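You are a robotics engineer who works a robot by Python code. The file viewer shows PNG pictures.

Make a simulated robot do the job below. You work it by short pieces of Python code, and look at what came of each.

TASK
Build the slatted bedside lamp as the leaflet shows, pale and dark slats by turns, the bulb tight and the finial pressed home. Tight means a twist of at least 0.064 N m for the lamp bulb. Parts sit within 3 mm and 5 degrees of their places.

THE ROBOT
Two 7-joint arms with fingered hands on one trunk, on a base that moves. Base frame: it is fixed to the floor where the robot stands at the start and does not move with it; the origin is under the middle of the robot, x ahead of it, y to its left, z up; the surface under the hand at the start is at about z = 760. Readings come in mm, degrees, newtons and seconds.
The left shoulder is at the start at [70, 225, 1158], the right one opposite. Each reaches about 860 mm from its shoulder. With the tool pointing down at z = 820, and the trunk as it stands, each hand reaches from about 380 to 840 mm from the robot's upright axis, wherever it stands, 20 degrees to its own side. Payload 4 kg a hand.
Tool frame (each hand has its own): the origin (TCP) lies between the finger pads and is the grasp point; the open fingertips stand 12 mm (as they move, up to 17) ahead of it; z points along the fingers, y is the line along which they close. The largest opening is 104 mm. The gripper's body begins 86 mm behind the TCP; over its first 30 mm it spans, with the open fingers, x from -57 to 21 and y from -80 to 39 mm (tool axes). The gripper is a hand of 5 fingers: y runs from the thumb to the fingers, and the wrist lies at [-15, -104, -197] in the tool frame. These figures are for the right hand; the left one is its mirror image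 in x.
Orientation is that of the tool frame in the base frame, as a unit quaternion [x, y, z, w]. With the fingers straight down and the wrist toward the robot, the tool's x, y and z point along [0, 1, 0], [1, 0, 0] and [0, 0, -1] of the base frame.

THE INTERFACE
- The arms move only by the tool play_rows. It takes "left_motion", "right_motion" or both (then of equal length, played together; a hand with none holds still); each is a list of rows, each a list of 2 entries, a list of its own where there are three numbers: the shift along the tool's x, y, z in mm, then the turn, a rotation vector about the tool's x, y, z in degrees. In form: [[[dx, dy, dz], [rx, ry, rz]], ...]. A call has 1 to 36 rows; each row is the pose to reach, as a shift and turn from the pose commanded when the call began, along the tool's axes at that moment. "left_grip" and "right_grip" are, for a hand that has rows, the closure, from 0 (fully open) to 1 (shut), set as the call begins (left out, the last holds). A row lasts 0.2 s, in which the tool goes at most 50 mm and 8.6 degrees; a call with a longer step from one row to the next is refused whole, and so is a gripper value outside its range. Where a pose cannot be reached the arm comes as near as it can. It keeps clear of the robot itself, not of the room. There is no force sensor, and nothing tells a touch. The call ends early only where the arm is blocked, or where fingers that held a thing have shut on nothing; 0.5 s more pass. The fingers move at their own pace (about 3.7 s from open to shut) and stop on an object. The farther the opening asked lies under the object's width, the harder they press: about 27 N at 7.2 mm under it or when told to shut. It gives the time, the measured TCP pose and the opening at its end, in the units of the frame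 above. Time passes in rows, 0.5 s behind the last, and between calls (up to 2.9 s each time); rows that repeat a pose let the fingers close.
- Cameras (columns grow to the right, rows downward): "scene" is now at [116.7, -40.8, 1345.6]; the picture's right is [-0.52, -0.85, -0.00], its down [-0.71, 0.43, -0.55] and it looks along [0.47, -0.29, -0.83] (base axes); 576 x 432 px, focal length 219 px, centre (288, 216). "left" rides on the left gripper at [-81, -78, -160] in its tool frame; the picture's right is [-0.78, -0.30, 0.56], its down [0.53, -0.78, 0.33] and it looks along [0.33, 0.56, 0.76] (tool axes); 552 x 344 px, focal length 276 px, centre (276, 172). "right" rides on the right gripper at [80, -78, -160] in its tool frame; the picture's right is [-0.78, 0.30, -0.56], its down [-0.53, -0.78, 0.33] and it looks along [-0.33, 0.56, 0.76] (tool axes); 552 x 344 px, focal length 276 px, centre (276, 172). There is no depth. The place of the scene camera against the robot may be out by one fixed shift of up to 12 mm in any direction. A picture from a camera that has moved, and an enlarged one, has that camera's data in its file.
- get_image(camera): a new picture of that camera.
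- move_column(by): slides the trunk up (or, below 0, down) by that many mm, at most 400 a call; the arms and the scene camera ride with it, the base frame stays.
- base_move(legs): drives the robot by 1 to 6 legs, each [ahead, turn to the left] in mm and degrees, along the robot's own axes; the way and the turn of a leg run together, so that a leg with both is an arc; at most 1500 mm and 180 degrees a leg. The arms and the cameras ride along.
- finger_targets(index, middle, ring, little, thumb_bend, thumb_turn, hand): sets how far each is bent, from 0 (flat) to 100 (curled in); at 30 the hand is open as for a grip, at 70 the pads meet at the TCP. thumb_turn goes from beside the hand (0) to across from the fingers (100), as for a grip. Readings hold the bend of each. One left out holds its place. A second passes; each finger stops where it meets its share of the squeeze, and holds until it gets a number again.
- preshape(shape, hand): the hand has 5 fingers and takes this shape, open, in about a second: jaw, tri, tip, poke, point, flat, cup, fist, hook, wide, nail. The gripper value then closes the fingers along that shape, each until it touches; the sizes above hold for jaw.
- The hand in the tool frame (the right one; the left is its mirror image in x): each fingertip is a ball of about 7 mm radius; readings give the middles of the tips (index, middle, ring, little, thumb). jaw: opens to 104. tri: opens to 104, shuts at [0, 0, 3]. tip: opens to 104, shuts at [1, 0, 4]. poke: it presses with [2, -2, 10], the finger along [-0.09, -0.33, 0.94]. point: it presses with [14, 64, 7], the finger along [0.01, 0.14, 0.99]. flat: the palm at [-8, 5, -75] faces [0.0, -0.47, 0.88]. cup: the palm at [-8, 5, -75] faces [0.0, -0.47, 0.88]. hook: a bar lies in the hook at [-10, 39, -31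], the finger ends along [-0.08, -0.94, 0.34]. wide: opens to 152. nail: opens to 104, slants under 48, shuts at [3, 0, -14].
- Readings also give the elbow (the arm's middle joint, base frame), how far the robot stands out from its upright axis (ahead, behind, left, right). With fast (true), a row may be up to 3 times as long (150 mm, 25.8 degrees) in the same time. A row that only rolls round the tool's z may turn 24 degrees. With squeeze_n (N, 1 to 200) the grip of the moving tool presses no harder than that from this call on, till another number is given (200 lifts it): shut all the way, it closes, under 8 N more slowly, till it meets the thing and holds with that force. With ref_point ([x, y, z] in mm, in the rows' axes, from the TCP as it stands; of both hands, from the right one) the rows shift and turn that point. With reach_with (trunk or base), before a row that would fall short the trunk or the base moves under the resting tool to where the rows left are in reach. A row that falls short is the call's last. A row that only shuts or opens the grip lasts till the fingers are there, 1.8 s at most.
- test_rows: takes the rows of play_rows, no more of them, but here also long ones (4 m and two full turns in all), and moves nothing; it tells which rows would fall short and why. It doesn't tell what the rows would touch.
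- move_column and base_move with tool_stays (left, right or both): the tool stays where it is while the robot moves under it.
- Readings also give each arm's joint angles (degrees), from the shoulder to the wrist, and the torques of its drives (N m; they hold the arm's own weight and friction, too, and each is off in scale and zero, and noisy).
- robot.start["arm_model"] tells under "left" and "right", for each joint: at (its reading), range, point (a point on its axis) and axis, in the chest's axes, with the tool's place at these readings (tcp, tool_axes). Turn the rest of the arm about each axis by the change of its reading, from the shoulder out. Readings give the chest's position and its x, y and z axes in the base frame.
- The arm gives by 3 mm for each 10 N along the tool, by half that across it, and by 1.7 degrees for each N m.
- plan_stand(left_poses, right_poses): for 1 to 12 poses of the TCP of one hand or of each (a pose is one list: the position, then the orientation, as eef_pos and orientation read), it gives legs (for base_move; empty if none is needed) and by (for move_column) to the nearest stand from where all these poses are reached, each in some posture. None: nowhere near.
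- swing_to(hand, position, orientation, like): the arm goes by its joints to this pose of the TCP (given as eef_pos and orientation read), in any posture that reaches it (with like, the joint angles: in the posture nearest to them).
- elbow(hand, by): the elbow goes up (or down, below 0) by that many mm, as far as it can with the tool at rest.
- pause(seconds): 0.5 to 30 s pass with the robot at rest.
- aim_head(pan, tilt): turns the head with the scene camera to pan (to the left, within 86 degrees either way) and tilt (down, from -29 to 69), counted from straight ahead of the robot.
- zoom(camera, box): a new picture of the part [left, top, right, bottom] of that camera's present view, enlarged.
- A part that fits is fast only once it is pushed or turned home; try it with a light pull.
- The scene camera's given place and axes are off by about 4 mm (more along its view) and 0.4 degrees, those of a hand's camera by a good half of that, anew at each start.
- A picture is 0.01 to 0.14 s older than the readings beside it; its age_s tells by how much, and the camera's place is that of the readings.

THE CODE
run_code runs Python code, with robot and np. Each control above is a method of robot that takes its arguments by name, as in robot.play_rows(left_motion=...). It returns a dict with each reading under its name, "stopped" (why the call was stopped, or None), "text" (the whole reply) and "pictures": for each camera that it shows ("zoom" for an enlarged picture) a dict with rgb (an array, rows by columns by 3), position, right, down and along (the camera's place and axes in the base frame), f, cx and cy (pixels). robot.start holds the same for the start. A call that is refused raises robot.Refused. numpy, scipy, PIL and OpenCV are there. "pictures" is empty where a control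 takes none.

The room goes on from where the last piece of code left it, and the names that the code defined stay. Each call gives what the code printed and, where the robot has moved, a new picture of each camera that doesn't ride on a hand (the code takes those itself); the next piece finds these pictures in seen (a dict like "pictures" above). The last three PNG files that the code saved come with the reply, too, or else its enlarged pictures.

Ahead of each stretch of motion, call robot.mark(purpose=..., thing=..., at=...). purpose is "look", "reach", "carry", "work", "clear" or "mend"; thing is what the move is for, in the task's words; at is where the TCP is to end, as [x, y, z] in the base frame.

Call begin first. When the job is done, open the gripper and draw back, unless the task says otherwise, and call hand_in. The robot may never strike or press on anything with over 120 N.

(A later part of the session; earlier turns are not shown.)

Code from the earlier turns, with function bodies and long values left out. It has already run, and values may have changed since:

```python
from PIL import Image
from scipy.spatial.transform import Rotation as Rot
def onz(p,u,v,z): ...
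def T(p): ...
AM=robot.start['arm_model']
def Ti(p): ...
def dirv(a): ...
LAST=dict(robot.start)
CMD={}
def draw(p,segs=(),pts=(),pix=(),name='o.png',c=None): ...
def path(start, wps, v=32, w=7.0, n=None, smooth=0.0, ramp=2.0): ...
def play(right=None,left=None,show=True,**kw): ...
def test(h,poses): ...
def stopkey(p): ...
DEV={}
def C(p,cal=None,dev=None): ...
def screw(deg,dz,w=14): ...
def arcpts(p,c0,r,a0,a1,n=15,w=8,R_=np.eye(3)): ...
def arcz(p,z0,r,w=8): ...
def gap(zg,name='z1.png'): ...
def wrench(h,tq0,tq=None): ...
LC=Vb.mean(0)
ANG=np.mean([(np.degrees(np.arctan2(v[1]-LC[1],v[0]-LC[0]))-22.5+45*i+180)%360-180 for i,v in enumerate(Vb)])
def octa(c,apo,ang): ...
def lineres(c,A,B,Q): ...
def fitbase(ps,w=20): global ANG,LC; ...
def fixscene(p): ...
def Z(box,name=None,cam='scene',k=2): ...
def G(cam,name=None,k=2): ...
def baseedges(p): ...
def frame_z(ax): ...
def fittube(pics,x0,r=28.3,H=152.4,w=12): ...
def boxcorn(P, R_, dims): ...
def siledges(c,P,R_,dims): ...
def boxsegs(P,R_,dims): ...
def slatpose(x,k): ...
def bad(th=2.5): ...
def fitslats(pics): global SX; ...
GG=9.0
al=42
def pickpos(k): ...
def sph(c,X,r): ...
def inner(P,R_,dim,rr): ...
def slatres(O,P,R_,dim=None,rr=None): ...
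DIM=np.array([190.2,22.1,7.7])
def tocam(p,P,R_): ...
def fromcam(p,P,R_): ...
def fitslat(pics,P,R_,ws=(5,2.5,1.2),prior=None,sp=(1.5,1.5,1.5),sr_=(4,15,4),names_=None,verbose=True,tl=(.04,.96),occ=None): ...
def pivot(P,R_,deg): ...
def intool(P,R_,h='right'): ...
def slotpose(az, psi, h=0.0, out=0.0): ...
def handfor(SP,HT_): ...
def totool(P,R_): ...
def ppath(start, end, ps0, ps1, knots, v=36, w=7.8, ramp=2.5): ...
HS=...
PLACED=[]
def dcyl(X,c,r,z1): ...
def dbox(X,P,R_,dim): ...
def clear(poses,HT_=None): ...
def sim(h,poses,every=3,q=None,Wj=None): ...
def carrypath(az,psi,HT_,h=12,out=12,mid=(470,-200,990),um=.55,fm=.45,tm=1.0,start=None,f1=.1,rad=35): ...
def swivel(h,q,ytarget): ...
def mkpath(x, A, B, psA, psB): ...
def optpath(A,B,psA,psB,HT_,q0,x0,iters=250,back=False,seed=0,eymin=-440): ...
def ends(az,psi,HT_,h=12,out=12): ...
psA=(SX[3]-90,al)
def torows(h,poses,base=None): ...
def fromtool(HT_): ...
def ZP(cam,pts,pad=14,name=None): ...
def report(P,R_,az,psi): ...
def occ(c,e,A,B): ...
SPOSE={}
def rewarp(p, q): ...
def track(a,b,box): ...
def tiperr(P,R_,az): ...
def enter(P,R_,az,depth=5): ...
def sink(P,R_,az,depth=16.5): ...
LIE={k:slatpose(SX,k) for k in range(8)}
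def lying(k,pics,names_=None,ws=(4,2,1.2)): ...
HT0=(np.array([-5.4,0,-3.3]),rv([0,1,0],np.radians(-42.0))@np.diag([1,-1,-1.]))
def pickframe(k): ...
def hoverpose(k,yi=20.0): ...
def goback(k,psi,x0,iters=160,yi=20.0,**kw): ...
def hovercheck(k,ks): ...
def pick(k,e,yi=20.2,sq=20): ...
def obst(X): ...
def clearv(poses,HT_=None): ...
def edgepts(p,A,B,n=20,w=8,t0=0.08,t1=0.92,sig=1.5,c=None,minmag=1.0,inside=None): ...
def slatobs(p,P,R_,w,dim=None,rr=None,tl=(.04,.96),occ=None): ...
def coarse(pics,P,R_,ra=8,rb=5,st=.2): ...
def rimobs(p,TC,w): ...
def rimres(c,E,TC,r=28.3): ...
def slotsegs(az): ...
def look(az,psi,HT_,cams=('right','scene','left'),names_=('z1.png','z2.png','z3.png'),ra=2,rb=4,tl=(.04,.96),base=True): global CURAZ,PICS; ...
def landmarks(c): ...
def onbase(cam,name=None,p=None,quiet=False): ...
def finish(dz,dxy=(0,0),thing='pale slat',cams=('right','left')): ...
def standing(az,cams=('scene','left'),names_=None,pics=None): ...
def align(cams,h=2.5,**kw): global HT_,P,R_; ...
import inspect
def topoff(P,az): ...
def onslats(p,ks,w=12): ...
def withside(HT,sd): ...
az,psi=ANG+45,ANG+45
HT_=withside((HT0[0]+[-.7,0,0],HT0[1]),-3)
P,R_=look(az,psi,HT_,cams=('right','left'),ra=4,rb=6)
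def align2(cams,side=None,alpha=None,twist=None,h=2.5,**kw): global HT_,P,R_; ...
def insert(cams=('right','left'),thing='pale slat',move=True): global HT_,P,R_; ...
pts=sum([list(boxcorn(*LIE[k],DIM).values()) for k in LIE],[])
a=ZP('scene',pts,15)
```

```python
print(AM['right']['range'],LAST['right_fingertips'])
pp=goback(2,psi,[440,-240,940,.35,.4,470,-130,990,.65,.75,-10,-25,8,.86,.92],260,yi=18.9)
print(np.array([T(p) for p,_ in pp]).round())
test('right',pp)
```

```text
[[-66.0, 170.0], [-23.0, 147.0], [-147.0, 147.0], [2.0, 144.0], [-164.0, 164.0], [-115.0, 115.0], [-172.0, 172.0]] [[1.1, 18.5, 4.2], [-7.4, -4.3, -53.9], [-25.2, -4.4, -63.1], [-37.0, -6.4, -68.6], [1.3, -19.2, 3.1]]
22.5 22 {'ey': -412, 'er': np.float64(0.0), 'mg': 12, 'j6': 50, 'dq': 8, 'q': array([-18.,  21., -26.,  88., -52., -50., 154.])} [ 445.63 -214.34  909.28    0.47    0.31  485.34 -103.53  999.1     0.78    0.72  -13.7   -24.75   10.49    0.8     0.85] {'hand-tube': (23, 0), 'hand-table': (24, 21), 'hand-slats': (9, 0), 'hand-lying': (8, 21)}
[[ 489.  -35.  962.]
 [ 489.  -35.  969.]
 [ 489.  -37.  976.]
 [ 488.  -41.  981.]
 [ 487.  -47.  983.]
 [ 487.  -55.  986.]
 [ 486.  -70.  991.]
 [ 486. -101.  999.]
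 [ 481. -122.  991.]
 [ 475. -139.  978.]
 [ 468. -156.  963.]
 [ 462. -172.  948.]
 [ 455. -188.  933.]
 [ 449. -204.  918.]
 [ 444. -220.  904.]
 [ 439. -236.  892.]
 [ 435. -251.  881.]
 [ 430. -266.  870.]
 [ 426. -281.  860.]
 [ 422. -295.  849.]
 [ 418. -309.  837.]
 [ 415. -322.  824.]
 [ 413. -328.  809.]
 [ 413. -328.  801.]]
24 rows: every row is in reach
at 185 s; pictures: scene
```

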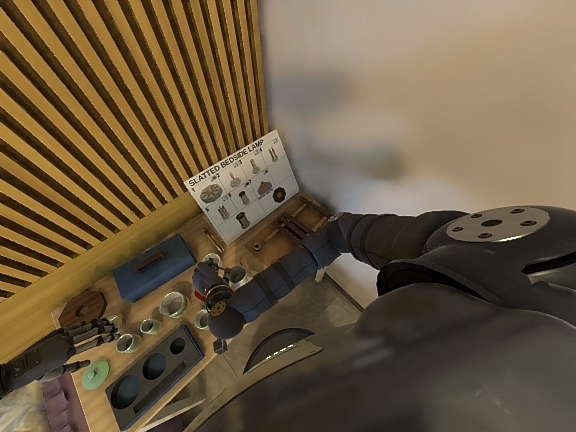

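```python
cv=clearv(pp);print(np.round(cv['hand-slats']));print(HS.round().tolist())
if cv['hand-slats'][7:].min()>22:
    robot.mark(purpose='reach',thing='dark slat',at=pp[-1][0].round().tolist())
    play(right=pp)
    e_,a_=hovercheck(2,[2,3])
    onbase('left',quiet=True)
    for a0 in list(PLACED): SPOSE[round(a0)]=standing(a0)
```

```text
[ -2.  -0.   6.  10.  15.  21.  22.  27.  25.  28.  41.  57.  73.  87. 102. 107. 109. 113. 118. 122. 127. 130. 130. 129.]
[[0.0, 18.0, 3.0, 8.0], [0.0, -18.0, 3.0, 9.0], [3.0, 28.0, -12.0, 10.0], [5.0, 36.0, -35.0, 11.0], [10.0, 25.0, -68.0, 15.0], [0.0, -24.0, -18.0, 11.0], [0.0, -30.0, -58.0, 21.0], [-12.0, 22.0, -24.0, 13.0], [-12.0, 5.0, -22.0, 10.0], [-30.0, 22.0, -27.0, 13.0], [-30.0, 5.0, -26.0, 10.0], [-46.0, 15.0, -38.0, 13.0], [-45.0, 15.0, -75.0, 16.0], [-20.0, 15.0, -72.0, 22.0], [-5.0, -20.0, -105.0, 32.0], [-30.0, -20.0, -105.0, 30.0], [-15.0, -65.0, -145.0, 42.0], [-15.0, -104.0, -197.0, 52.0], [84.0, -85.0, -169.0, 33.0], [45.0, -82.0, -165.0, 14.0]]
t=190.5 right at [ 252.36 -463.99  800.45] err [ 0.26 -0.2  -0.51] [-0.03  0.    0.18] w=20.9
   q=[-18.0, 21.4, -25.5, 88.2, -52.2, -50.0, 153.2] tq=[2.26, 3.21, 1.77, 5.73, -0.64, -0.21, -0.07] elbowT=[   4. -295. 1097.] chestz=1396.9
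onslats [ 0.37  0.64 -3.37 -0.06 -0.   -0.02] 8 0.55
TCP by camera - commanded, (along,left,up): [-0.92  2.29  1.01] [0.6, 19.0, 4.2] [0.2, -18.7, 2.5]
-80 top (radial,tang) [-0.27 -0.09] depth 21.93 sd [0.14 0.09 0.12] [('s', 0, -0.1), ('s', 0, -0.2), ('s', 1, 0.3), ('l', 0, -0.2), ('l', 1, -0.1)]
100 top (radial,tang) [0.17 0.  ] depth 21.92 sd [0.1  0.1  0.13] [('s', 0, -0.0), ('s', 0, -0.1), ('l', 0, -0.0), ('l', 0, -0.1), ('l', 1, 0.0)]
-171 top (radial,tang) [0.04 0.22] depth 22.08 sd [0.13 0.12 0.12] [('s', 0, -0.2), ('s', 0, -0.0), ('s', 1, 0.3), ('l', 0, 0.2), ('l', 1, -0.0)]
9 top (radial,tang) [-0.28  0.41] depth 21.91 sd [0.09 0.09 0.12] [('s', 0, -0.1), ('s', 0, 0.1), ('s', 1, -0.3), ('l', 0, 0.1), ('l', 0, -0.0), ('l', 1, 0.0)]
at 191 s; pictures: scene, z1.png, z2.png
```

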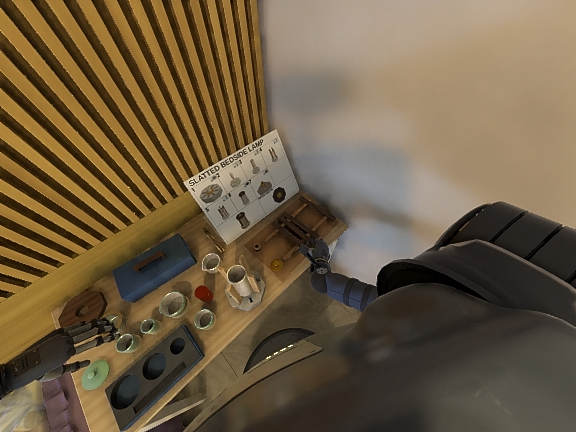

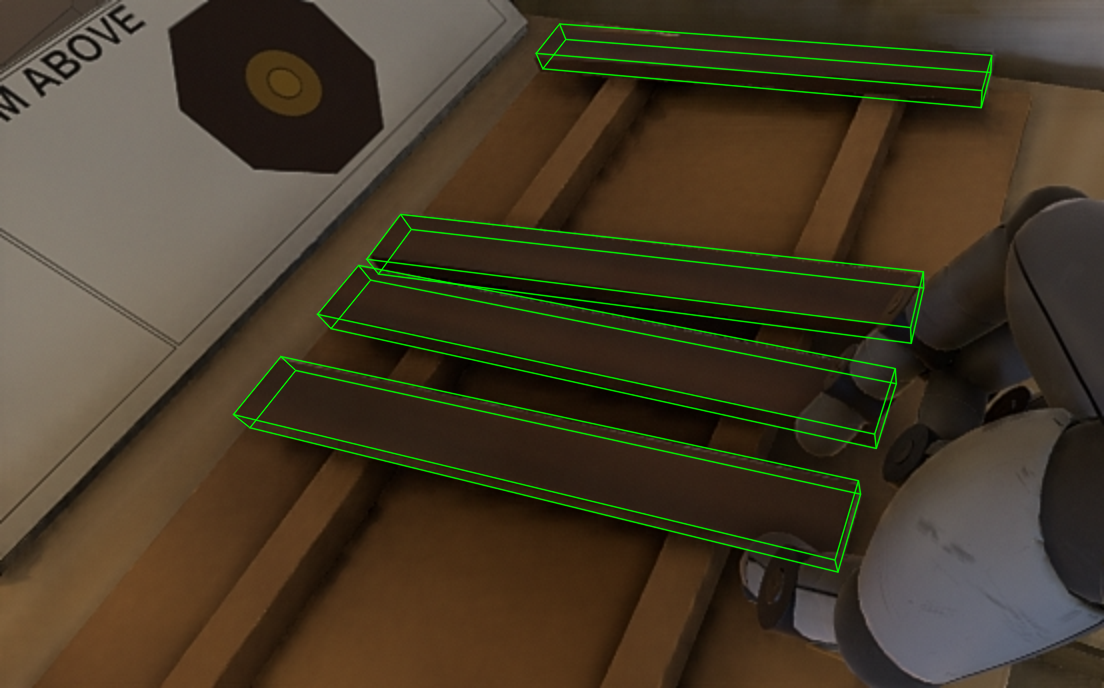

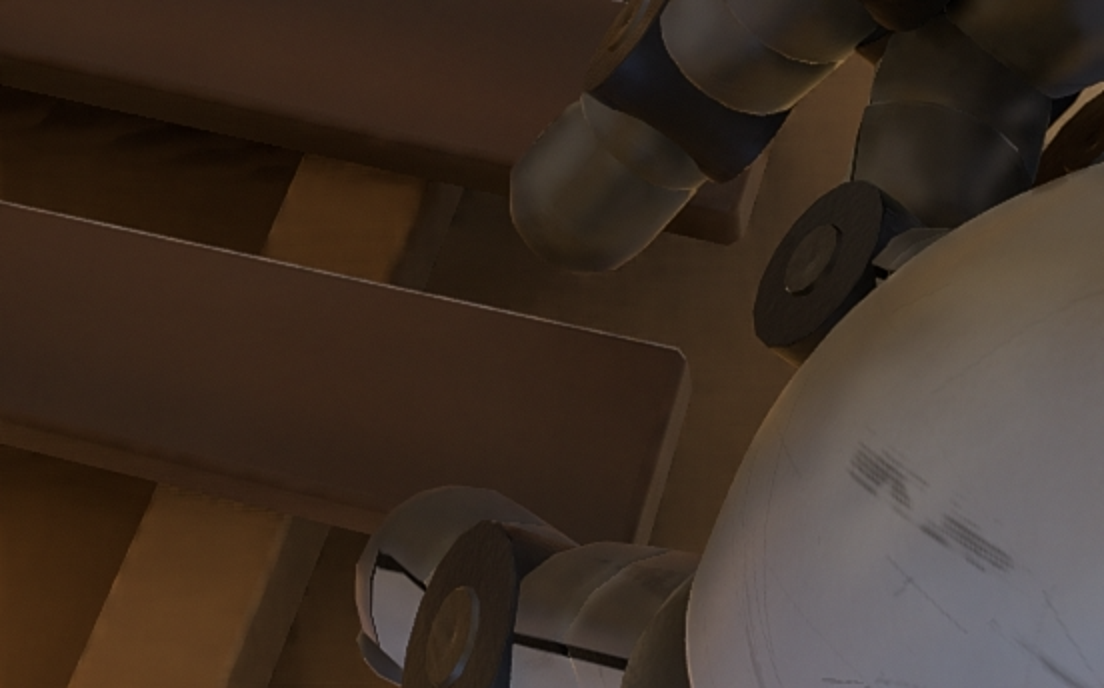

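```python
robot.mark(purpose='reach',thing='dark slat',at=pickframe(2)[0].round().tolist())
pick(2,e_,yi=19.0,sq=11)
```

```text
gap 14.6
t=194.0 right at [ 253.59 -463.56  780.81] err [ 0.3  -0.41 -0.15] [0.04 0.14 0.22] w=15.4
   q=[-16.1, 20.4, -26.7, 82.7, -54.7, -48.4, 157.1] tq=[2.29, 2.91, 1.58, 5.24, -0.71, -0.21, -0.02] elbowT=[  14. -290. 1093.] chestz=1397.5
[0.0, 15.6, 3.6] [0.0, -17.2, 3.2]
at 194 s; pictures: scene, z1.png, z2.png, z3.png
```

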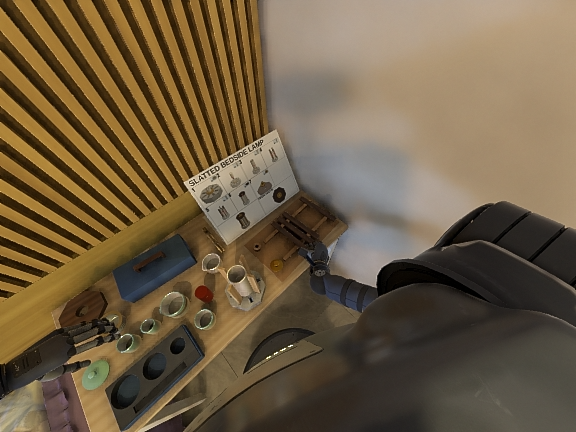

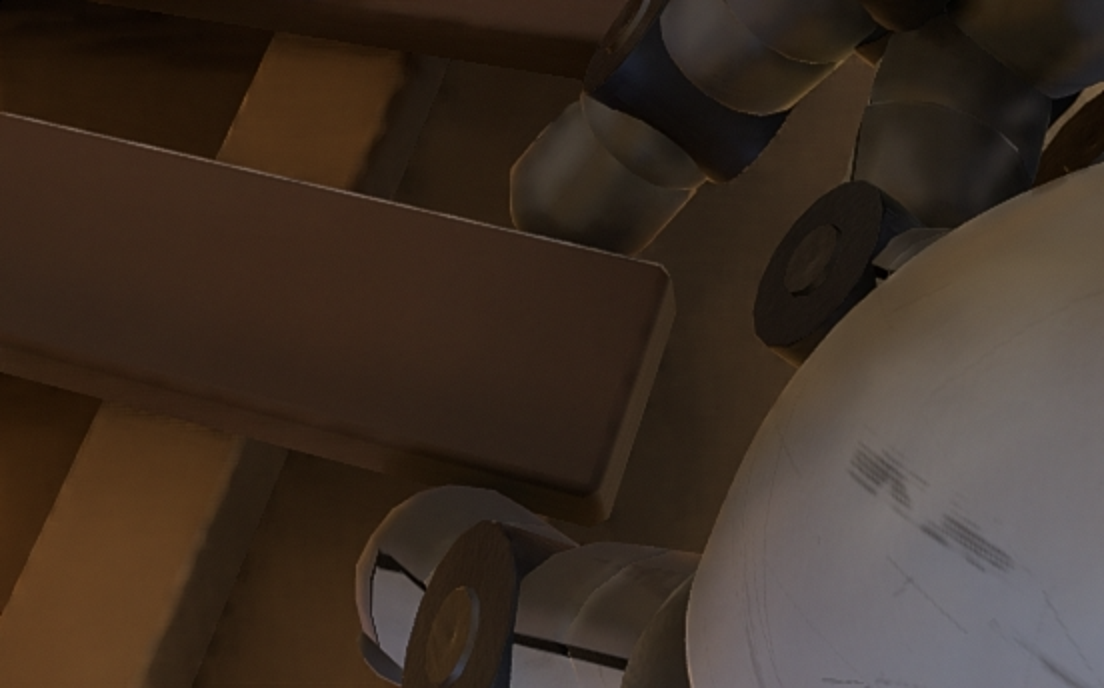

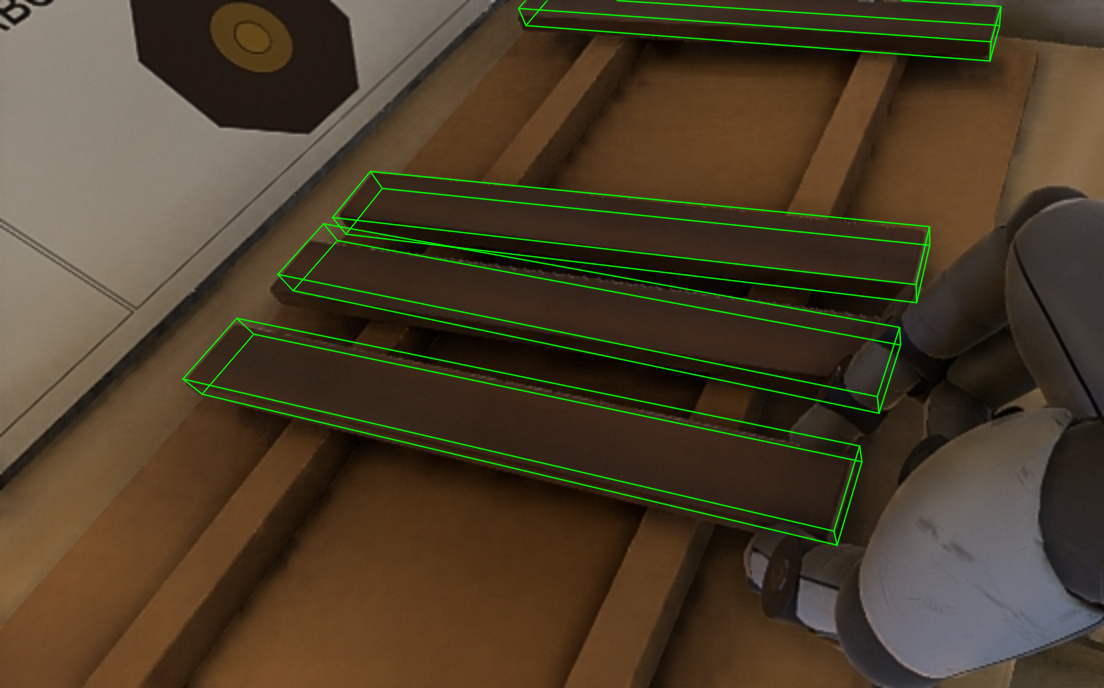

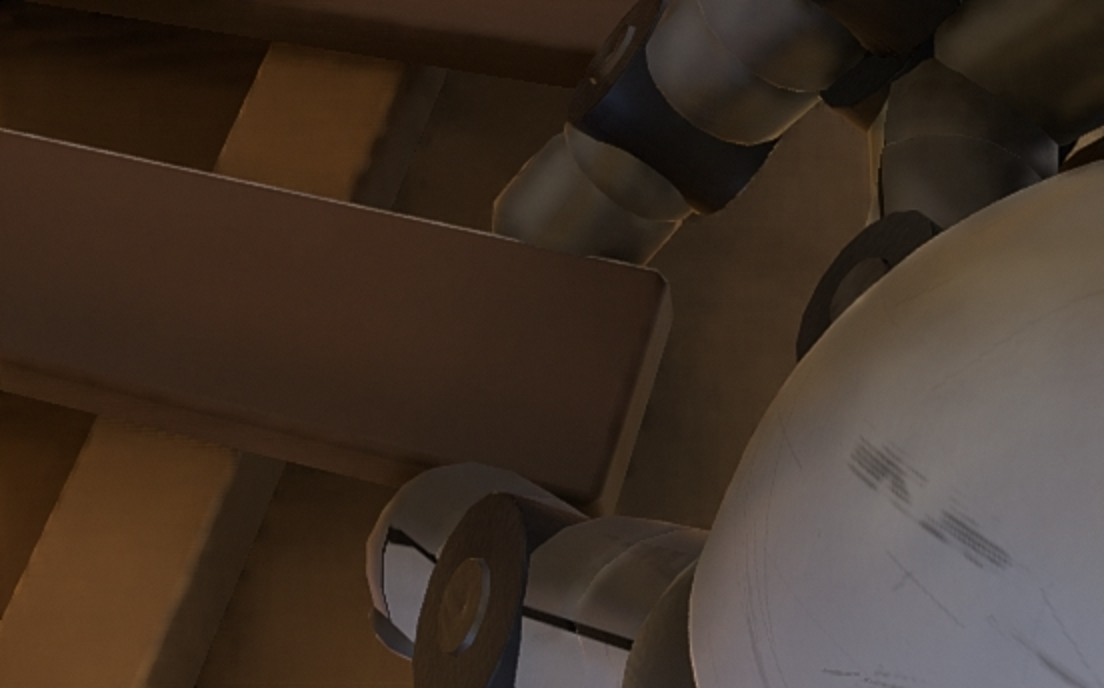

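```python
del LIE[2]
az,psi=ANG+90,ANG+90
HT_=withside(HT0,-1)
robot.mark(purpose='carry',thing='dark slat',at=handfor(slotpose(az,psi,-16),HT_)[0].round().tolist())
p0,R0=CMD['right']
play(right=path(CMD['right'],[(p0+[0,0,45],R0)],v=18,ramp=1.5))
P,R_=fromtool(HT_);pics=[ZP(c,list(boxcorn(P,R_,DIM).values())+[P+R_[:,0]*190-[0,0,45]],16) for c in ('right','scene')]
P,R_=coarse(pics,P,R_,14,5,.3);P,R_=fitslat(pics,P,R_,ws=(2,1.2),sp=(1.5,1.5,1.5),sr_=(4,2,2));print(*intool(P,R_))
draw(pics[0],boxsegs(P,R_,DIM),name='z1.png');draw(pics[1],boxsegs(P,R_,DIM),name='z2.png');print(LAST['right_fingertips'][0],LAST['right_fingertips'][4])
```

```text
t=195.2 right at [ 252.95 -462.91  826.29] err [-0.35  0.25  0.33] [0.12 0.21 0.26] w=15.4
   q=[-19.3, 23.6, -25.8, 94.5, -48.4, -53.4, 149.4] tq=[1.82, 3.53, 1.64, 5.24, -0.82, -0.09, 0.05] elbowT=[  -5. -305. 1106.] chestz=1397.1
coarse [0.  9.4 0.1] 5.87
slat: change [-0.25  2.36  3.2   0.65  0.59 -0.82] tip [ 425.46 -520.56  796.55] sd [0.26 0.3  0.32] rot sd [1.29 0.19 0.15]
    [('r', 0, 30, -0.0), ('r', 0, 33, 0.0), ('r', 1, 9, -0.08), ('r', 1, 9, 0.13), ('s', 0, 35, -0.81), ('s', 0, 16, -0.98), ('s', 1, 9, -0.44)]
end in tool [-1.94 -2.33 -6.59] alpha 51.99 side -0.26 width axis [0.004, -1.0, -0.009] pinch in slat [ 9.01 -2.41 -4.82]
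[0.0, 15.6, 3.6] [0.0, -17.2, 3.2]
at 195 s; pictures: scene, z1.png, z2.png
```

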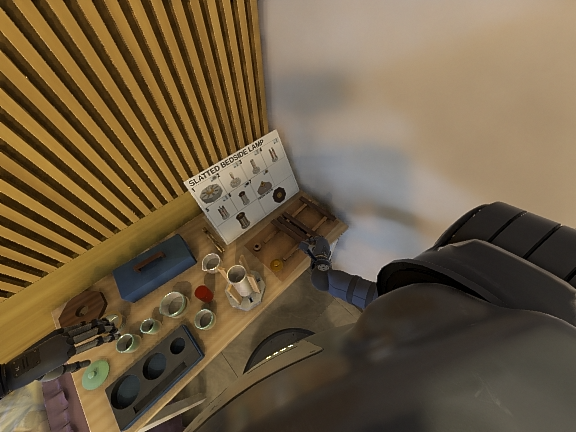

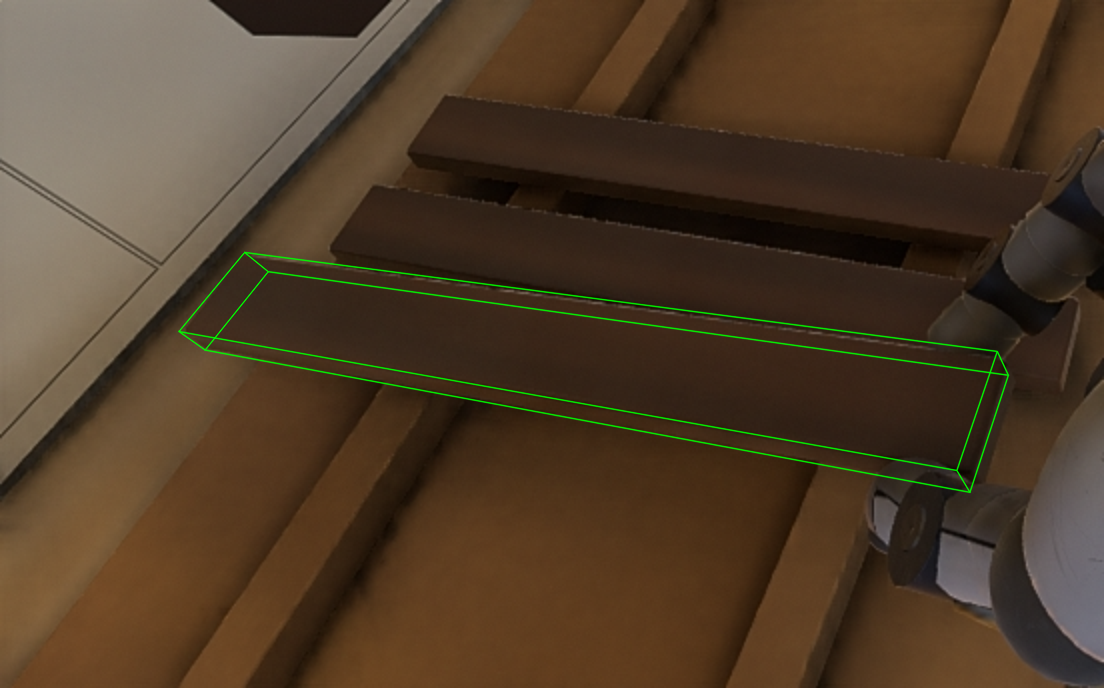

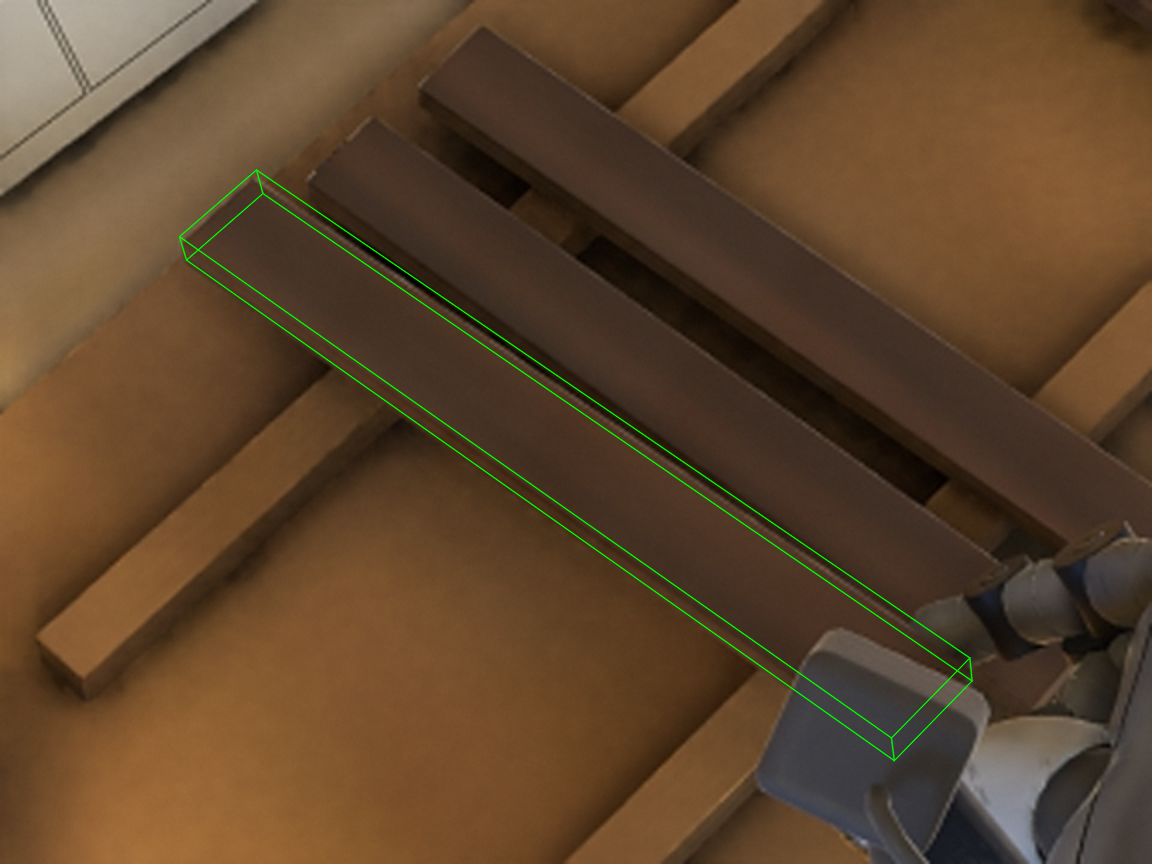

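```python
SAG=0.18
def clearv(poses,HT_=None):
    P_=np.array([p for p,_ in poses]);RR_=np.array([r for _,r in poses]);out={}
    G_={'hand':(P_[:,None]+np.einsum('nij,kj->nki',RR_,HS[:,:3]),HS[:,3])}
    if HT_ is not None:
        q=np.array([[s,w,t] for s in np.linspace(0,DIM[0],12) for w in (-11,11) for t in (-3.9,3.9)])
        X=P_[:,None]+np.einsum('nij,kj->nki',RR_,HT_[0]+q@HT_[1].T);n=RR_@HT_[1][:,2]
        G_['slat']=(X-SAG*(n*n[:,2:3])[:,None,:]*q[None,:,0:1]*np.clip((P_[:,2]-782)/(SAG*160),0,1)[:,None,None],0)
    for g,(X,r) in G_.items():
        for n,d in obst(X.reshape(-1,3)).items(): out[g+'-'+n]=(d.reshape(len(P_),-1)-r).min(1)
    return out
def mkpath(x,A,B,psA,psB):
    f=lambda u:psA[0]+(psB[0]-psA[0])*u;g=lambda u:psA[1]+(psB[1]-psA[1])*u
    return [(.08,np.r_[A[0][:2],max(A[0][2]+12,826 if A[0][2]<790 else 0)],f(.002),g(.005)),(.35,Ti(x[0:3]),f(x[3]),g(x[4])),(.62,Ti(x[5:8]),f(x[8]),g(x[9])),(.87,B[0]+x[10:13],f(x[13]),g(x[14]))]
def showpath(pa,HT_):
    cv=clearv(pa,HT_);print(np.array([np.r_[T(p),T(p+r@(HT_[0]+HT_[1][:,0]*190)),cv['slat-slats'][i],cv['hand-slats'][i]] for i,(p,r) in enumerate(pa)]).round().astype(int))
B,psB=ends(az,psi,HT_,8,14)
xa,pa=optpath(CMD['right'],B,psA,psB,HT_,LAST['right_joint angles'],[480,-240,990,.3,.5,540,-50,1000,.65,.85,22,8,6,.9,.97],450)
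showpath(pa,HT_);test('right',pa)
```

```text
29.3 27 {'ey': -381, 'er': np.float64(0.001), 'mg': 23, 'j6': 54, 'dq': 11, 'q': array([ 41.,  30., -99., 119., -18., -54.,  11.])} [ 452.39 -257.53  912.42    0.17    0.26  540.69  -37.79 1027.88    0.6     0.57   13.66    0.32   28.9     0.89    0.89] {'hand-tube': (30, 26), 'hand-slats': (24, 26), 'slat-tube': (20, 26), 'slat-base': (8, 26), 'slat-table': (31, 0), 'slat-can': (29, 18), 'slat-jug': (32, 9), 'slat-slats': (26, 24), 'slat-cup': (38, 21), 'slat-holder': (26, 4), 'slat-lying': (22, 0)}
[[ 414 -327  833  597 -313  831  201  135]
 [ 417 -322  851  599 -300  841  193  137]
 [ 425 -309  867  602 -270  840  172  133]
 [ 433 -294  881  603 -239  838  150  129]
 [ 442 -278  895  601 -207  836  127  127]
 [ 451 -261  910  597 -176  837  105  124]
 [ 461 -240  926  592 -141  842   82  105]
 [ 474 -215  941  588 -105  849   60   83]
 [ 487 -190  957  583  -69  857   43   58]
 [ 499 -164  971  577  -36  865   32   36]
 [ 511 -138  985  570   -5  873   26   25]
 [ 522 -114  998  561   21  879   32   31]
 [ 531  -90 1009  552   43  884   28   48]
 [ 538  -69 1019  542   60  888   27   59]
 [ 542  -50 1025  530   71  888   32   59]
 [ 540  -37 1028  515   75  884   33   59]
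 [ 534  -27 1028  499   72  877   29   57]
 [ 525  -18 1027  484   67  869   27   55]
 [ 515  -10 1025  471   59  861   27   53]
 [ 504   -4 1023  460   50  853   30   52]
 [ 493    1 1021  453   41  846   33   51]
 [ 483    3 1017  449   30  839   35   51]
 [ 476    3 1014  449   19  832   29   48]
 [ 471    1 1007  454    9  824   26   42]
 [ 466   -1  996  459    2  812   26   32]
 [ 464   -2  988  463   -2  804   27   26]
 [ 463   -2  985  464   -3  801   27   24]]
27 rows: every row is in reach
at 195 s; pictures: scene
```

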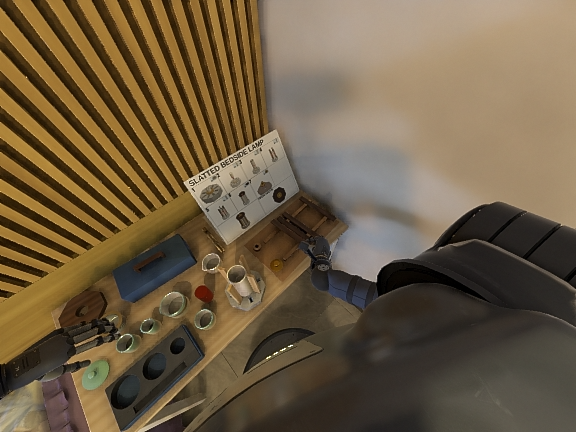

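```python
play(right=pa)
onbase('left',quiet=True); P,R_=look(az,psi,HT_,cams=('right','left'),ra=6,rb=5)
print(LAST['right_fingertips'][0],LAST['right_fingertips'][4])
draw(PICS[0],boxsegs(P,R_,DIM)+slotsegs(az),name='z2.png');draw(PICS[1],boxsegs(P,R_,DIM)+slotsegs(az),name='z3.png');
```

```text
t=201.1 right at [ 424.37 -183.42  984.58] err [-0.87 -0.23 -0.03] [ 0.19  0.28 -0.03] w=15.4
   q=[40.6, 29.7, -98.7, 119.1, -17.9, -53.9, 10.9] tq=[9.03, -0.22, 4.45, 5.0, -0.78, 0.46, 0.04] elbowT=[ 264. -379. 1169.] chestz=1398.5
right dev [ 0.17 -0.58 -0.74  0.03  0.01  0.07] res [ 0.3  0.2 -1.4]
coarse [ 0.  -0.4 -2.2] 6.12
slat: change [-0.01  0.56  0.61  1.41  0.17 -0.35] tip [ 429.47 -176.97  800.8 ] sd [0.11 0.14 0.11] rot sd [0.33 0.05 0.11]
    [('r', 0, 20, 0.06), ('r', 1, 6, 0.56), ('r', 1, 8, -0.01), ('l', 0, 33, -0.01), ('l', 0, 34, -0.11), ('l', 1, 9, -0.17), ('l', 1, 8, 0.13), ('r', 0, 8, -0.08), ('r', 1, 8, 0.02), ('l', 0, 13, -0.0), ('l', 0, 9, 0.03), ('l', 1, 8, 0.0)]
tip (radial,tang,up) [21.48  1.33  8.18] rot (twist,pivot,side) [ 1.42 -0.26 -2.54]
end in tool [-5.02 -0.82 -3.73] alpha 41.77 side 1.54 width axis [0.037, -0.999, -0.0] pinch in slat [ 8.43 -0.64 -2.16]
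[0.0, 15.6, 3.6] [1.2, -17.3, 3.6]
at 201 s; pictures: scene, z1.png, z2.png, z3.png
```

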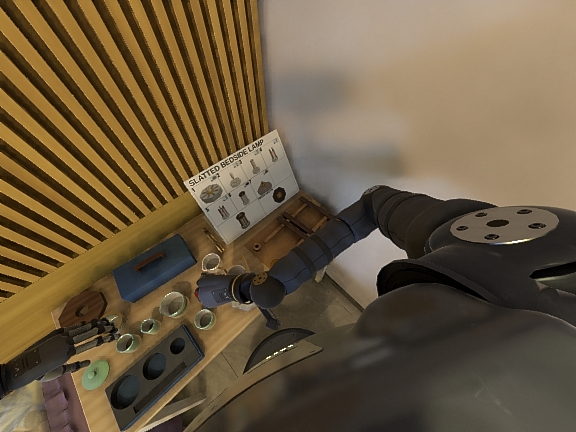

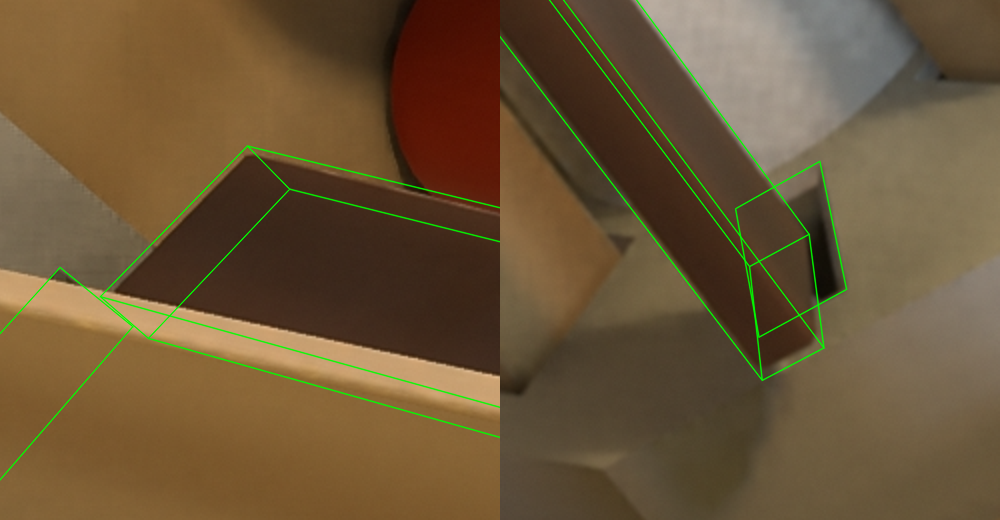

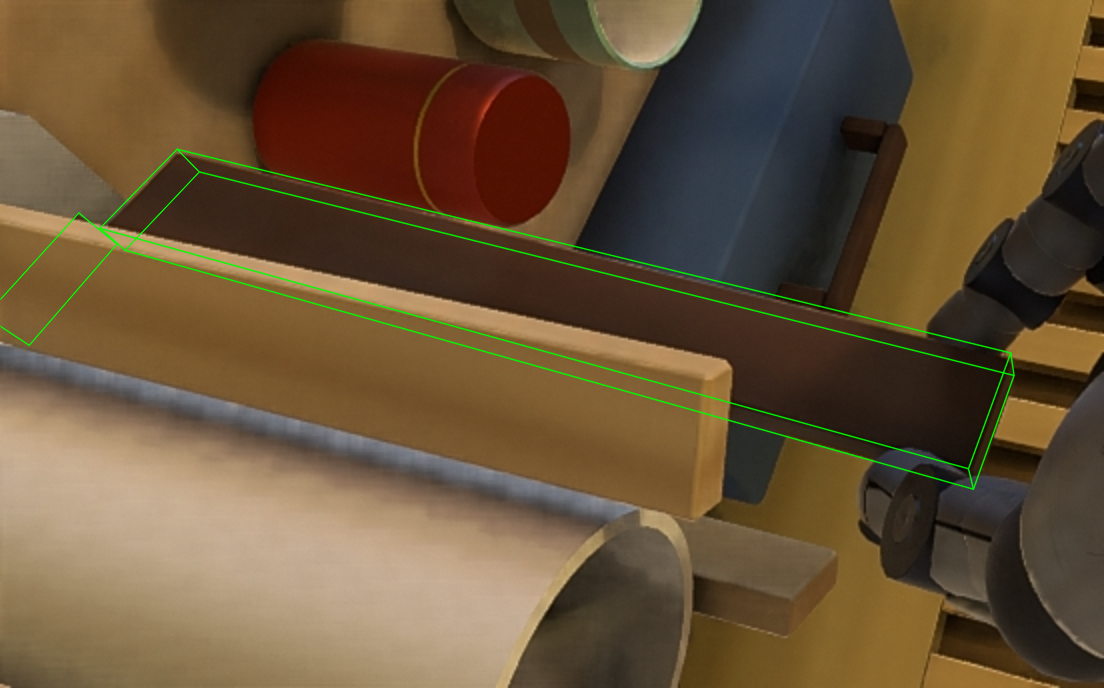

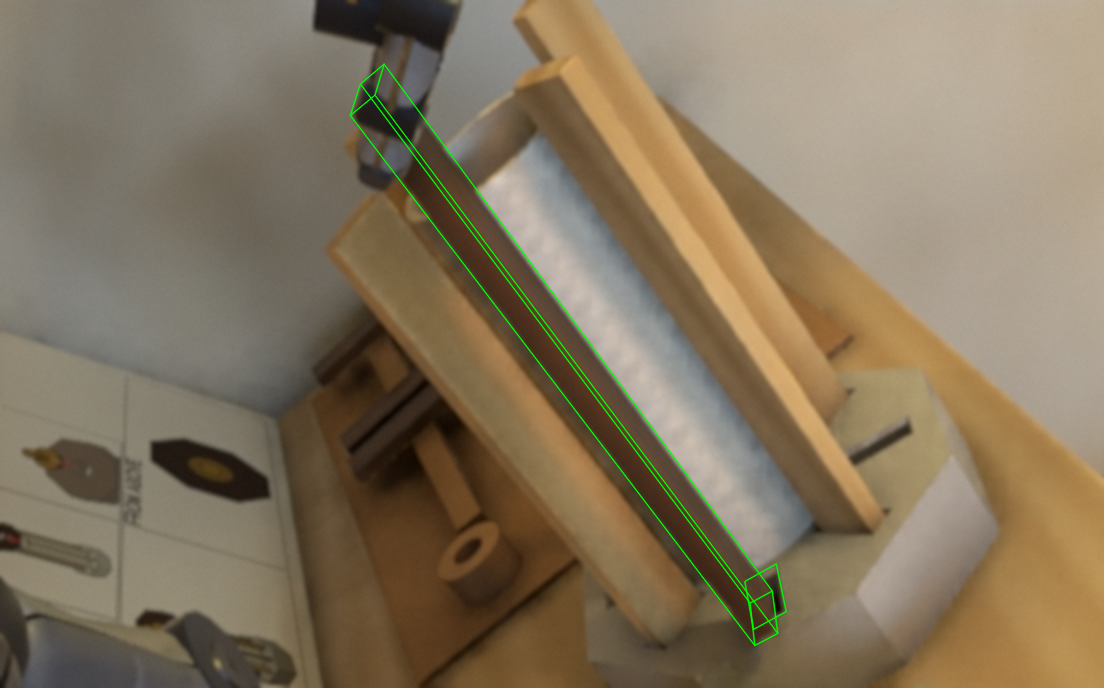

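```python
align2(('right','left'),side=1.1,h=2.5)
draw(PICS[0],boxsegs(P,R_,DIM)+slotsegs(az),name='z2.png');Image.fromarray(PICS[3]['rgb']).save('z3.png')
```

```text
end in tool [-5.03 -0.75 -3.73] alpha 41.76 side 1.1 width axis [0.031, -1.0, -0.006] pinch in slat [ 8.43 -0.64 -2.16]
t=202.5 right at [ 419.3  -194.18  978.49] err [ 1.33  0.21 -0.6 ] [ 0.1   0.13 -0.02] w=15.4
   q=[41.6, 31.6, -99.7, 119.5, -16.9, -52.8, 9.1] tq=[8.61, 0.25, 4.37, 5.66, -0.8, 0.3, 0.04] elbowT=[ 258. -392. 1179.] chestz=1398.5
[0.0, 15.6, 3.6] [0.6, -16.1, 3.0]
right dev [-1.27 -0.48  0.09  0.03 -0.07  0.  ] res [ 0.2 -0.2  2.5 -0.8]
coarse [0.  1.8 5. ] 3.76
slat: change [ 1.29  3.34 -2.03 -0.14 -0.66 -1.22] tip [ 413.78 -211.04  794.63] sd [1.53 4.13 0.4 ] rot sd [0.65 0.37 1.34]
    [('r', 1, 7, -0.16), ('l', 0, 33, -0.06), ('l', 0, 13, 0.03), ('l', 1, 9, 0.15), ('l', 0, 14, -0.0)]
tip (radial,tang,up) [-15.37  -5.68   2.  ] rot (twist,pivot,side) [-0.13  1.14  3.78]
end in tool [-5.49 -3.62 -1.7 ] alpha 42.81 side -2.71 width axis [-0.02, -0.999, -0.048] pinch in slat [ 7.23 -3.97 -0.14]
at 203 s; pictures: scene, z1.png, z2.png, z3.png
```

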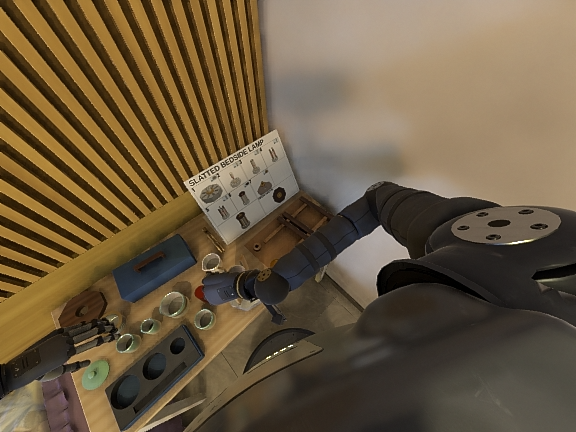

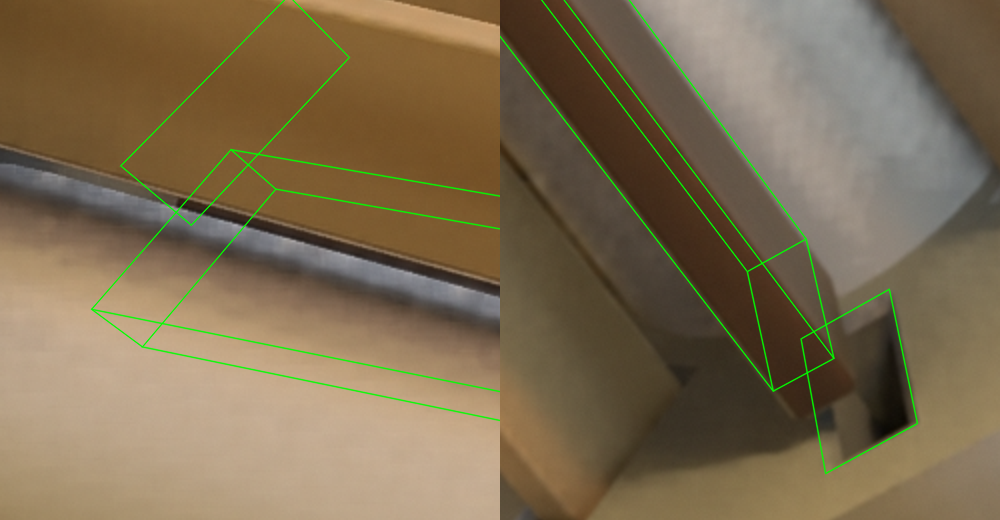

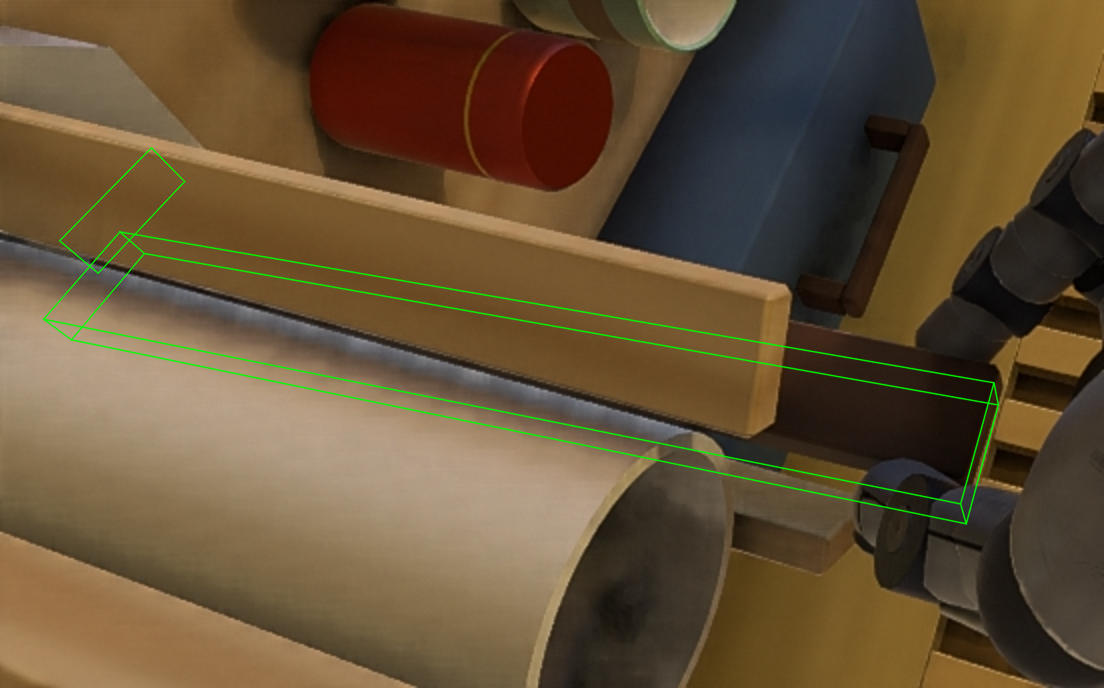

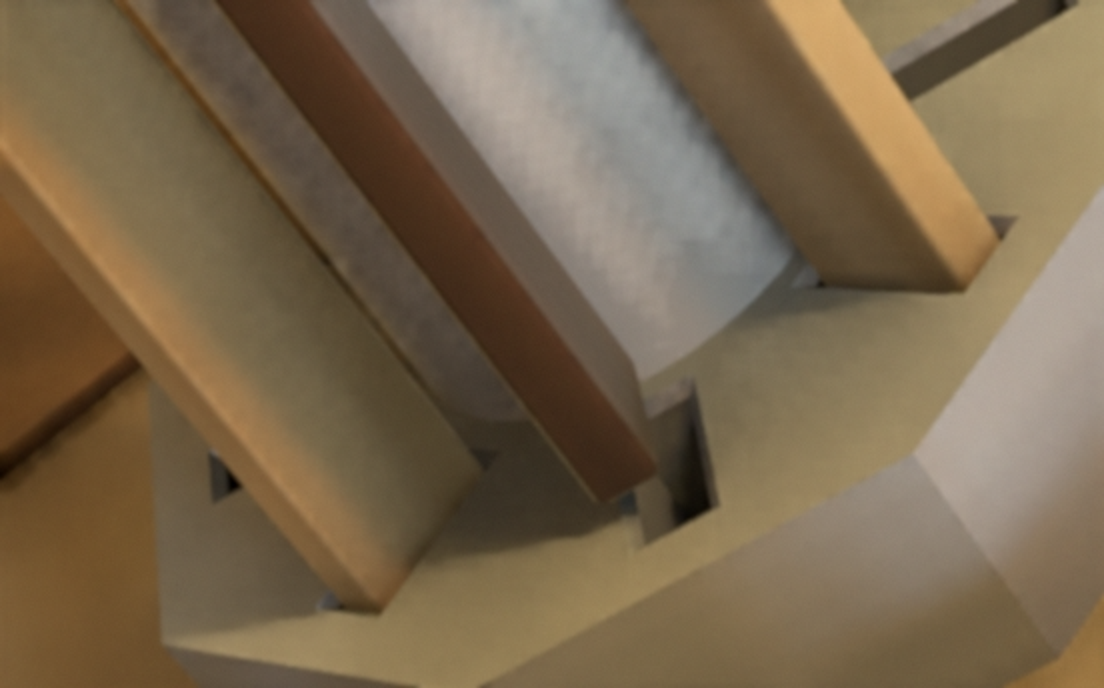

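```python
def aimtip(HT_,tg):
    P0,R0=fromtool(HT_);g=P0+R0[:,0]*GG;tp=P0+R0[:,0]*DIM[0];tg=np.r_[tg[:2],tp[2]]
    Q=Rot.from_rotvec(np.cross(R0[:,0],(tg-g)/np.linalg.norm(tg-g))).as_matrix();return g+Q@(P0-g),Q@R0
def rt(X,az): d=X-(LC+dirv(az)*45.15);return np.array([d@dirv(az),d@dirv(az+90),d[2]])
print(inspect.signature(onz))
for u in [(598,503),(657,470),(636,361)]: print(rt(onz(PICS[3],u,LC[2]+2.5),az))
tg=(onz(PICS[3],(598,503),LC[2]+2.5)+onz(PICS[3],(636,361),LC[2]+2.5))/2
DEV.pop(stopkey(PICS[0]),None);DEV[stopkey(PICS[0])]=np.array([-1.0,-.5,-.3,0,0,0])
P,R_=fitslat(PICS,*aimtip(HT_,tg),ws=(1.5,1.0,.8),sp=(.8,.8,.8),sr_=(2,1,1),occ=occ,tl=(.04,.96));report(P,R_,az,psi)
draw(PICS[0],boxsegs(P,R_,DIM)+slotsegs(az),name='z1.png');draw(PICS[3],boxsegs(P,R_,DIM)+slotsegs(az),name='z2.png');
```

```text
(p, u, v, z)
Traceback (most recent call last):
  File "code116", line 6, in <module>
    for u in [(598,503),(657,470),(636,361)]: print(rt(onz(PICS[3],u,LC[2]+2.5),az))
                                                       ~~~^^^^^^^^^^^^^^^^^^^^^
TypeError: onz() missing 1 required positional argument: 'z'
at 203 s; pictures: none, as the robot has not moved
```

```python
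for u in [(598,503),(657,470),(636,361)]: print(rt(onz(C(PICS[3]),*u,LC[2]+2.5),az))
tg=(onz(C(PICS[3]),598,503,LC[2]+2.5)+onz(C(PICS[3]),636,361,LC[2]+2.5))/2
DEV[stopkey(PICS[0])]=np.array([-1.0,-.5,-.3,0,0,0])
P,R_=fitslat(PICS,*aimtip(HT_,tg),ws=(1.5,1.0,.8),sp=(.8,.8,.8),sr_=(2,1,1),occ=occ,tl=(.04,.96));report(P,R_,az,psi)
draw(PICS[0],boxsegs(P,R_,DIM)+slotsegs(az),name='z1.png');draw(PICS[3],boxsegs(P,R_,DIM)+slotsegs(az),name='z2.png');
```

```text
[ 4.35 -6.96  2.5 ]
[4.29 0.48 2.5 ]
[-16.83   0.51   2.5 ]
slat: change [ 0.47  0.55 -1.31 -1.16 -0.47 -0.5 ] tip [ 417.5  -201.26  794.77] sd [0.27 0.52 0.13] rot sd [0.34 0.06 0.27]
    [('r', 1, 9, -0.11), ('l', 0, 32, -0.0), ('l', 0, 34, 0.03), ('l', 1, 9, 0.22), ('l', 1, 8, 0.04), ('l', 0, 15, 0.0), ('l', 0, 10, 0.03), ('l', 1, 6, -0.01)]
tip (radial,tang,up) [-5.25 -3.03  2.14] rot (twist,pivot,side) [-1.15  0.53  1.49]
end in tool [-5.52 -1.11 -2.52] alpha 42.26 side -0.39 width axis [-0.002, -1.0, -0.008] pinch in slat [ 7.98 -1.17 -0.88]
at 203 s; pictures: z1.png, z2.png
```

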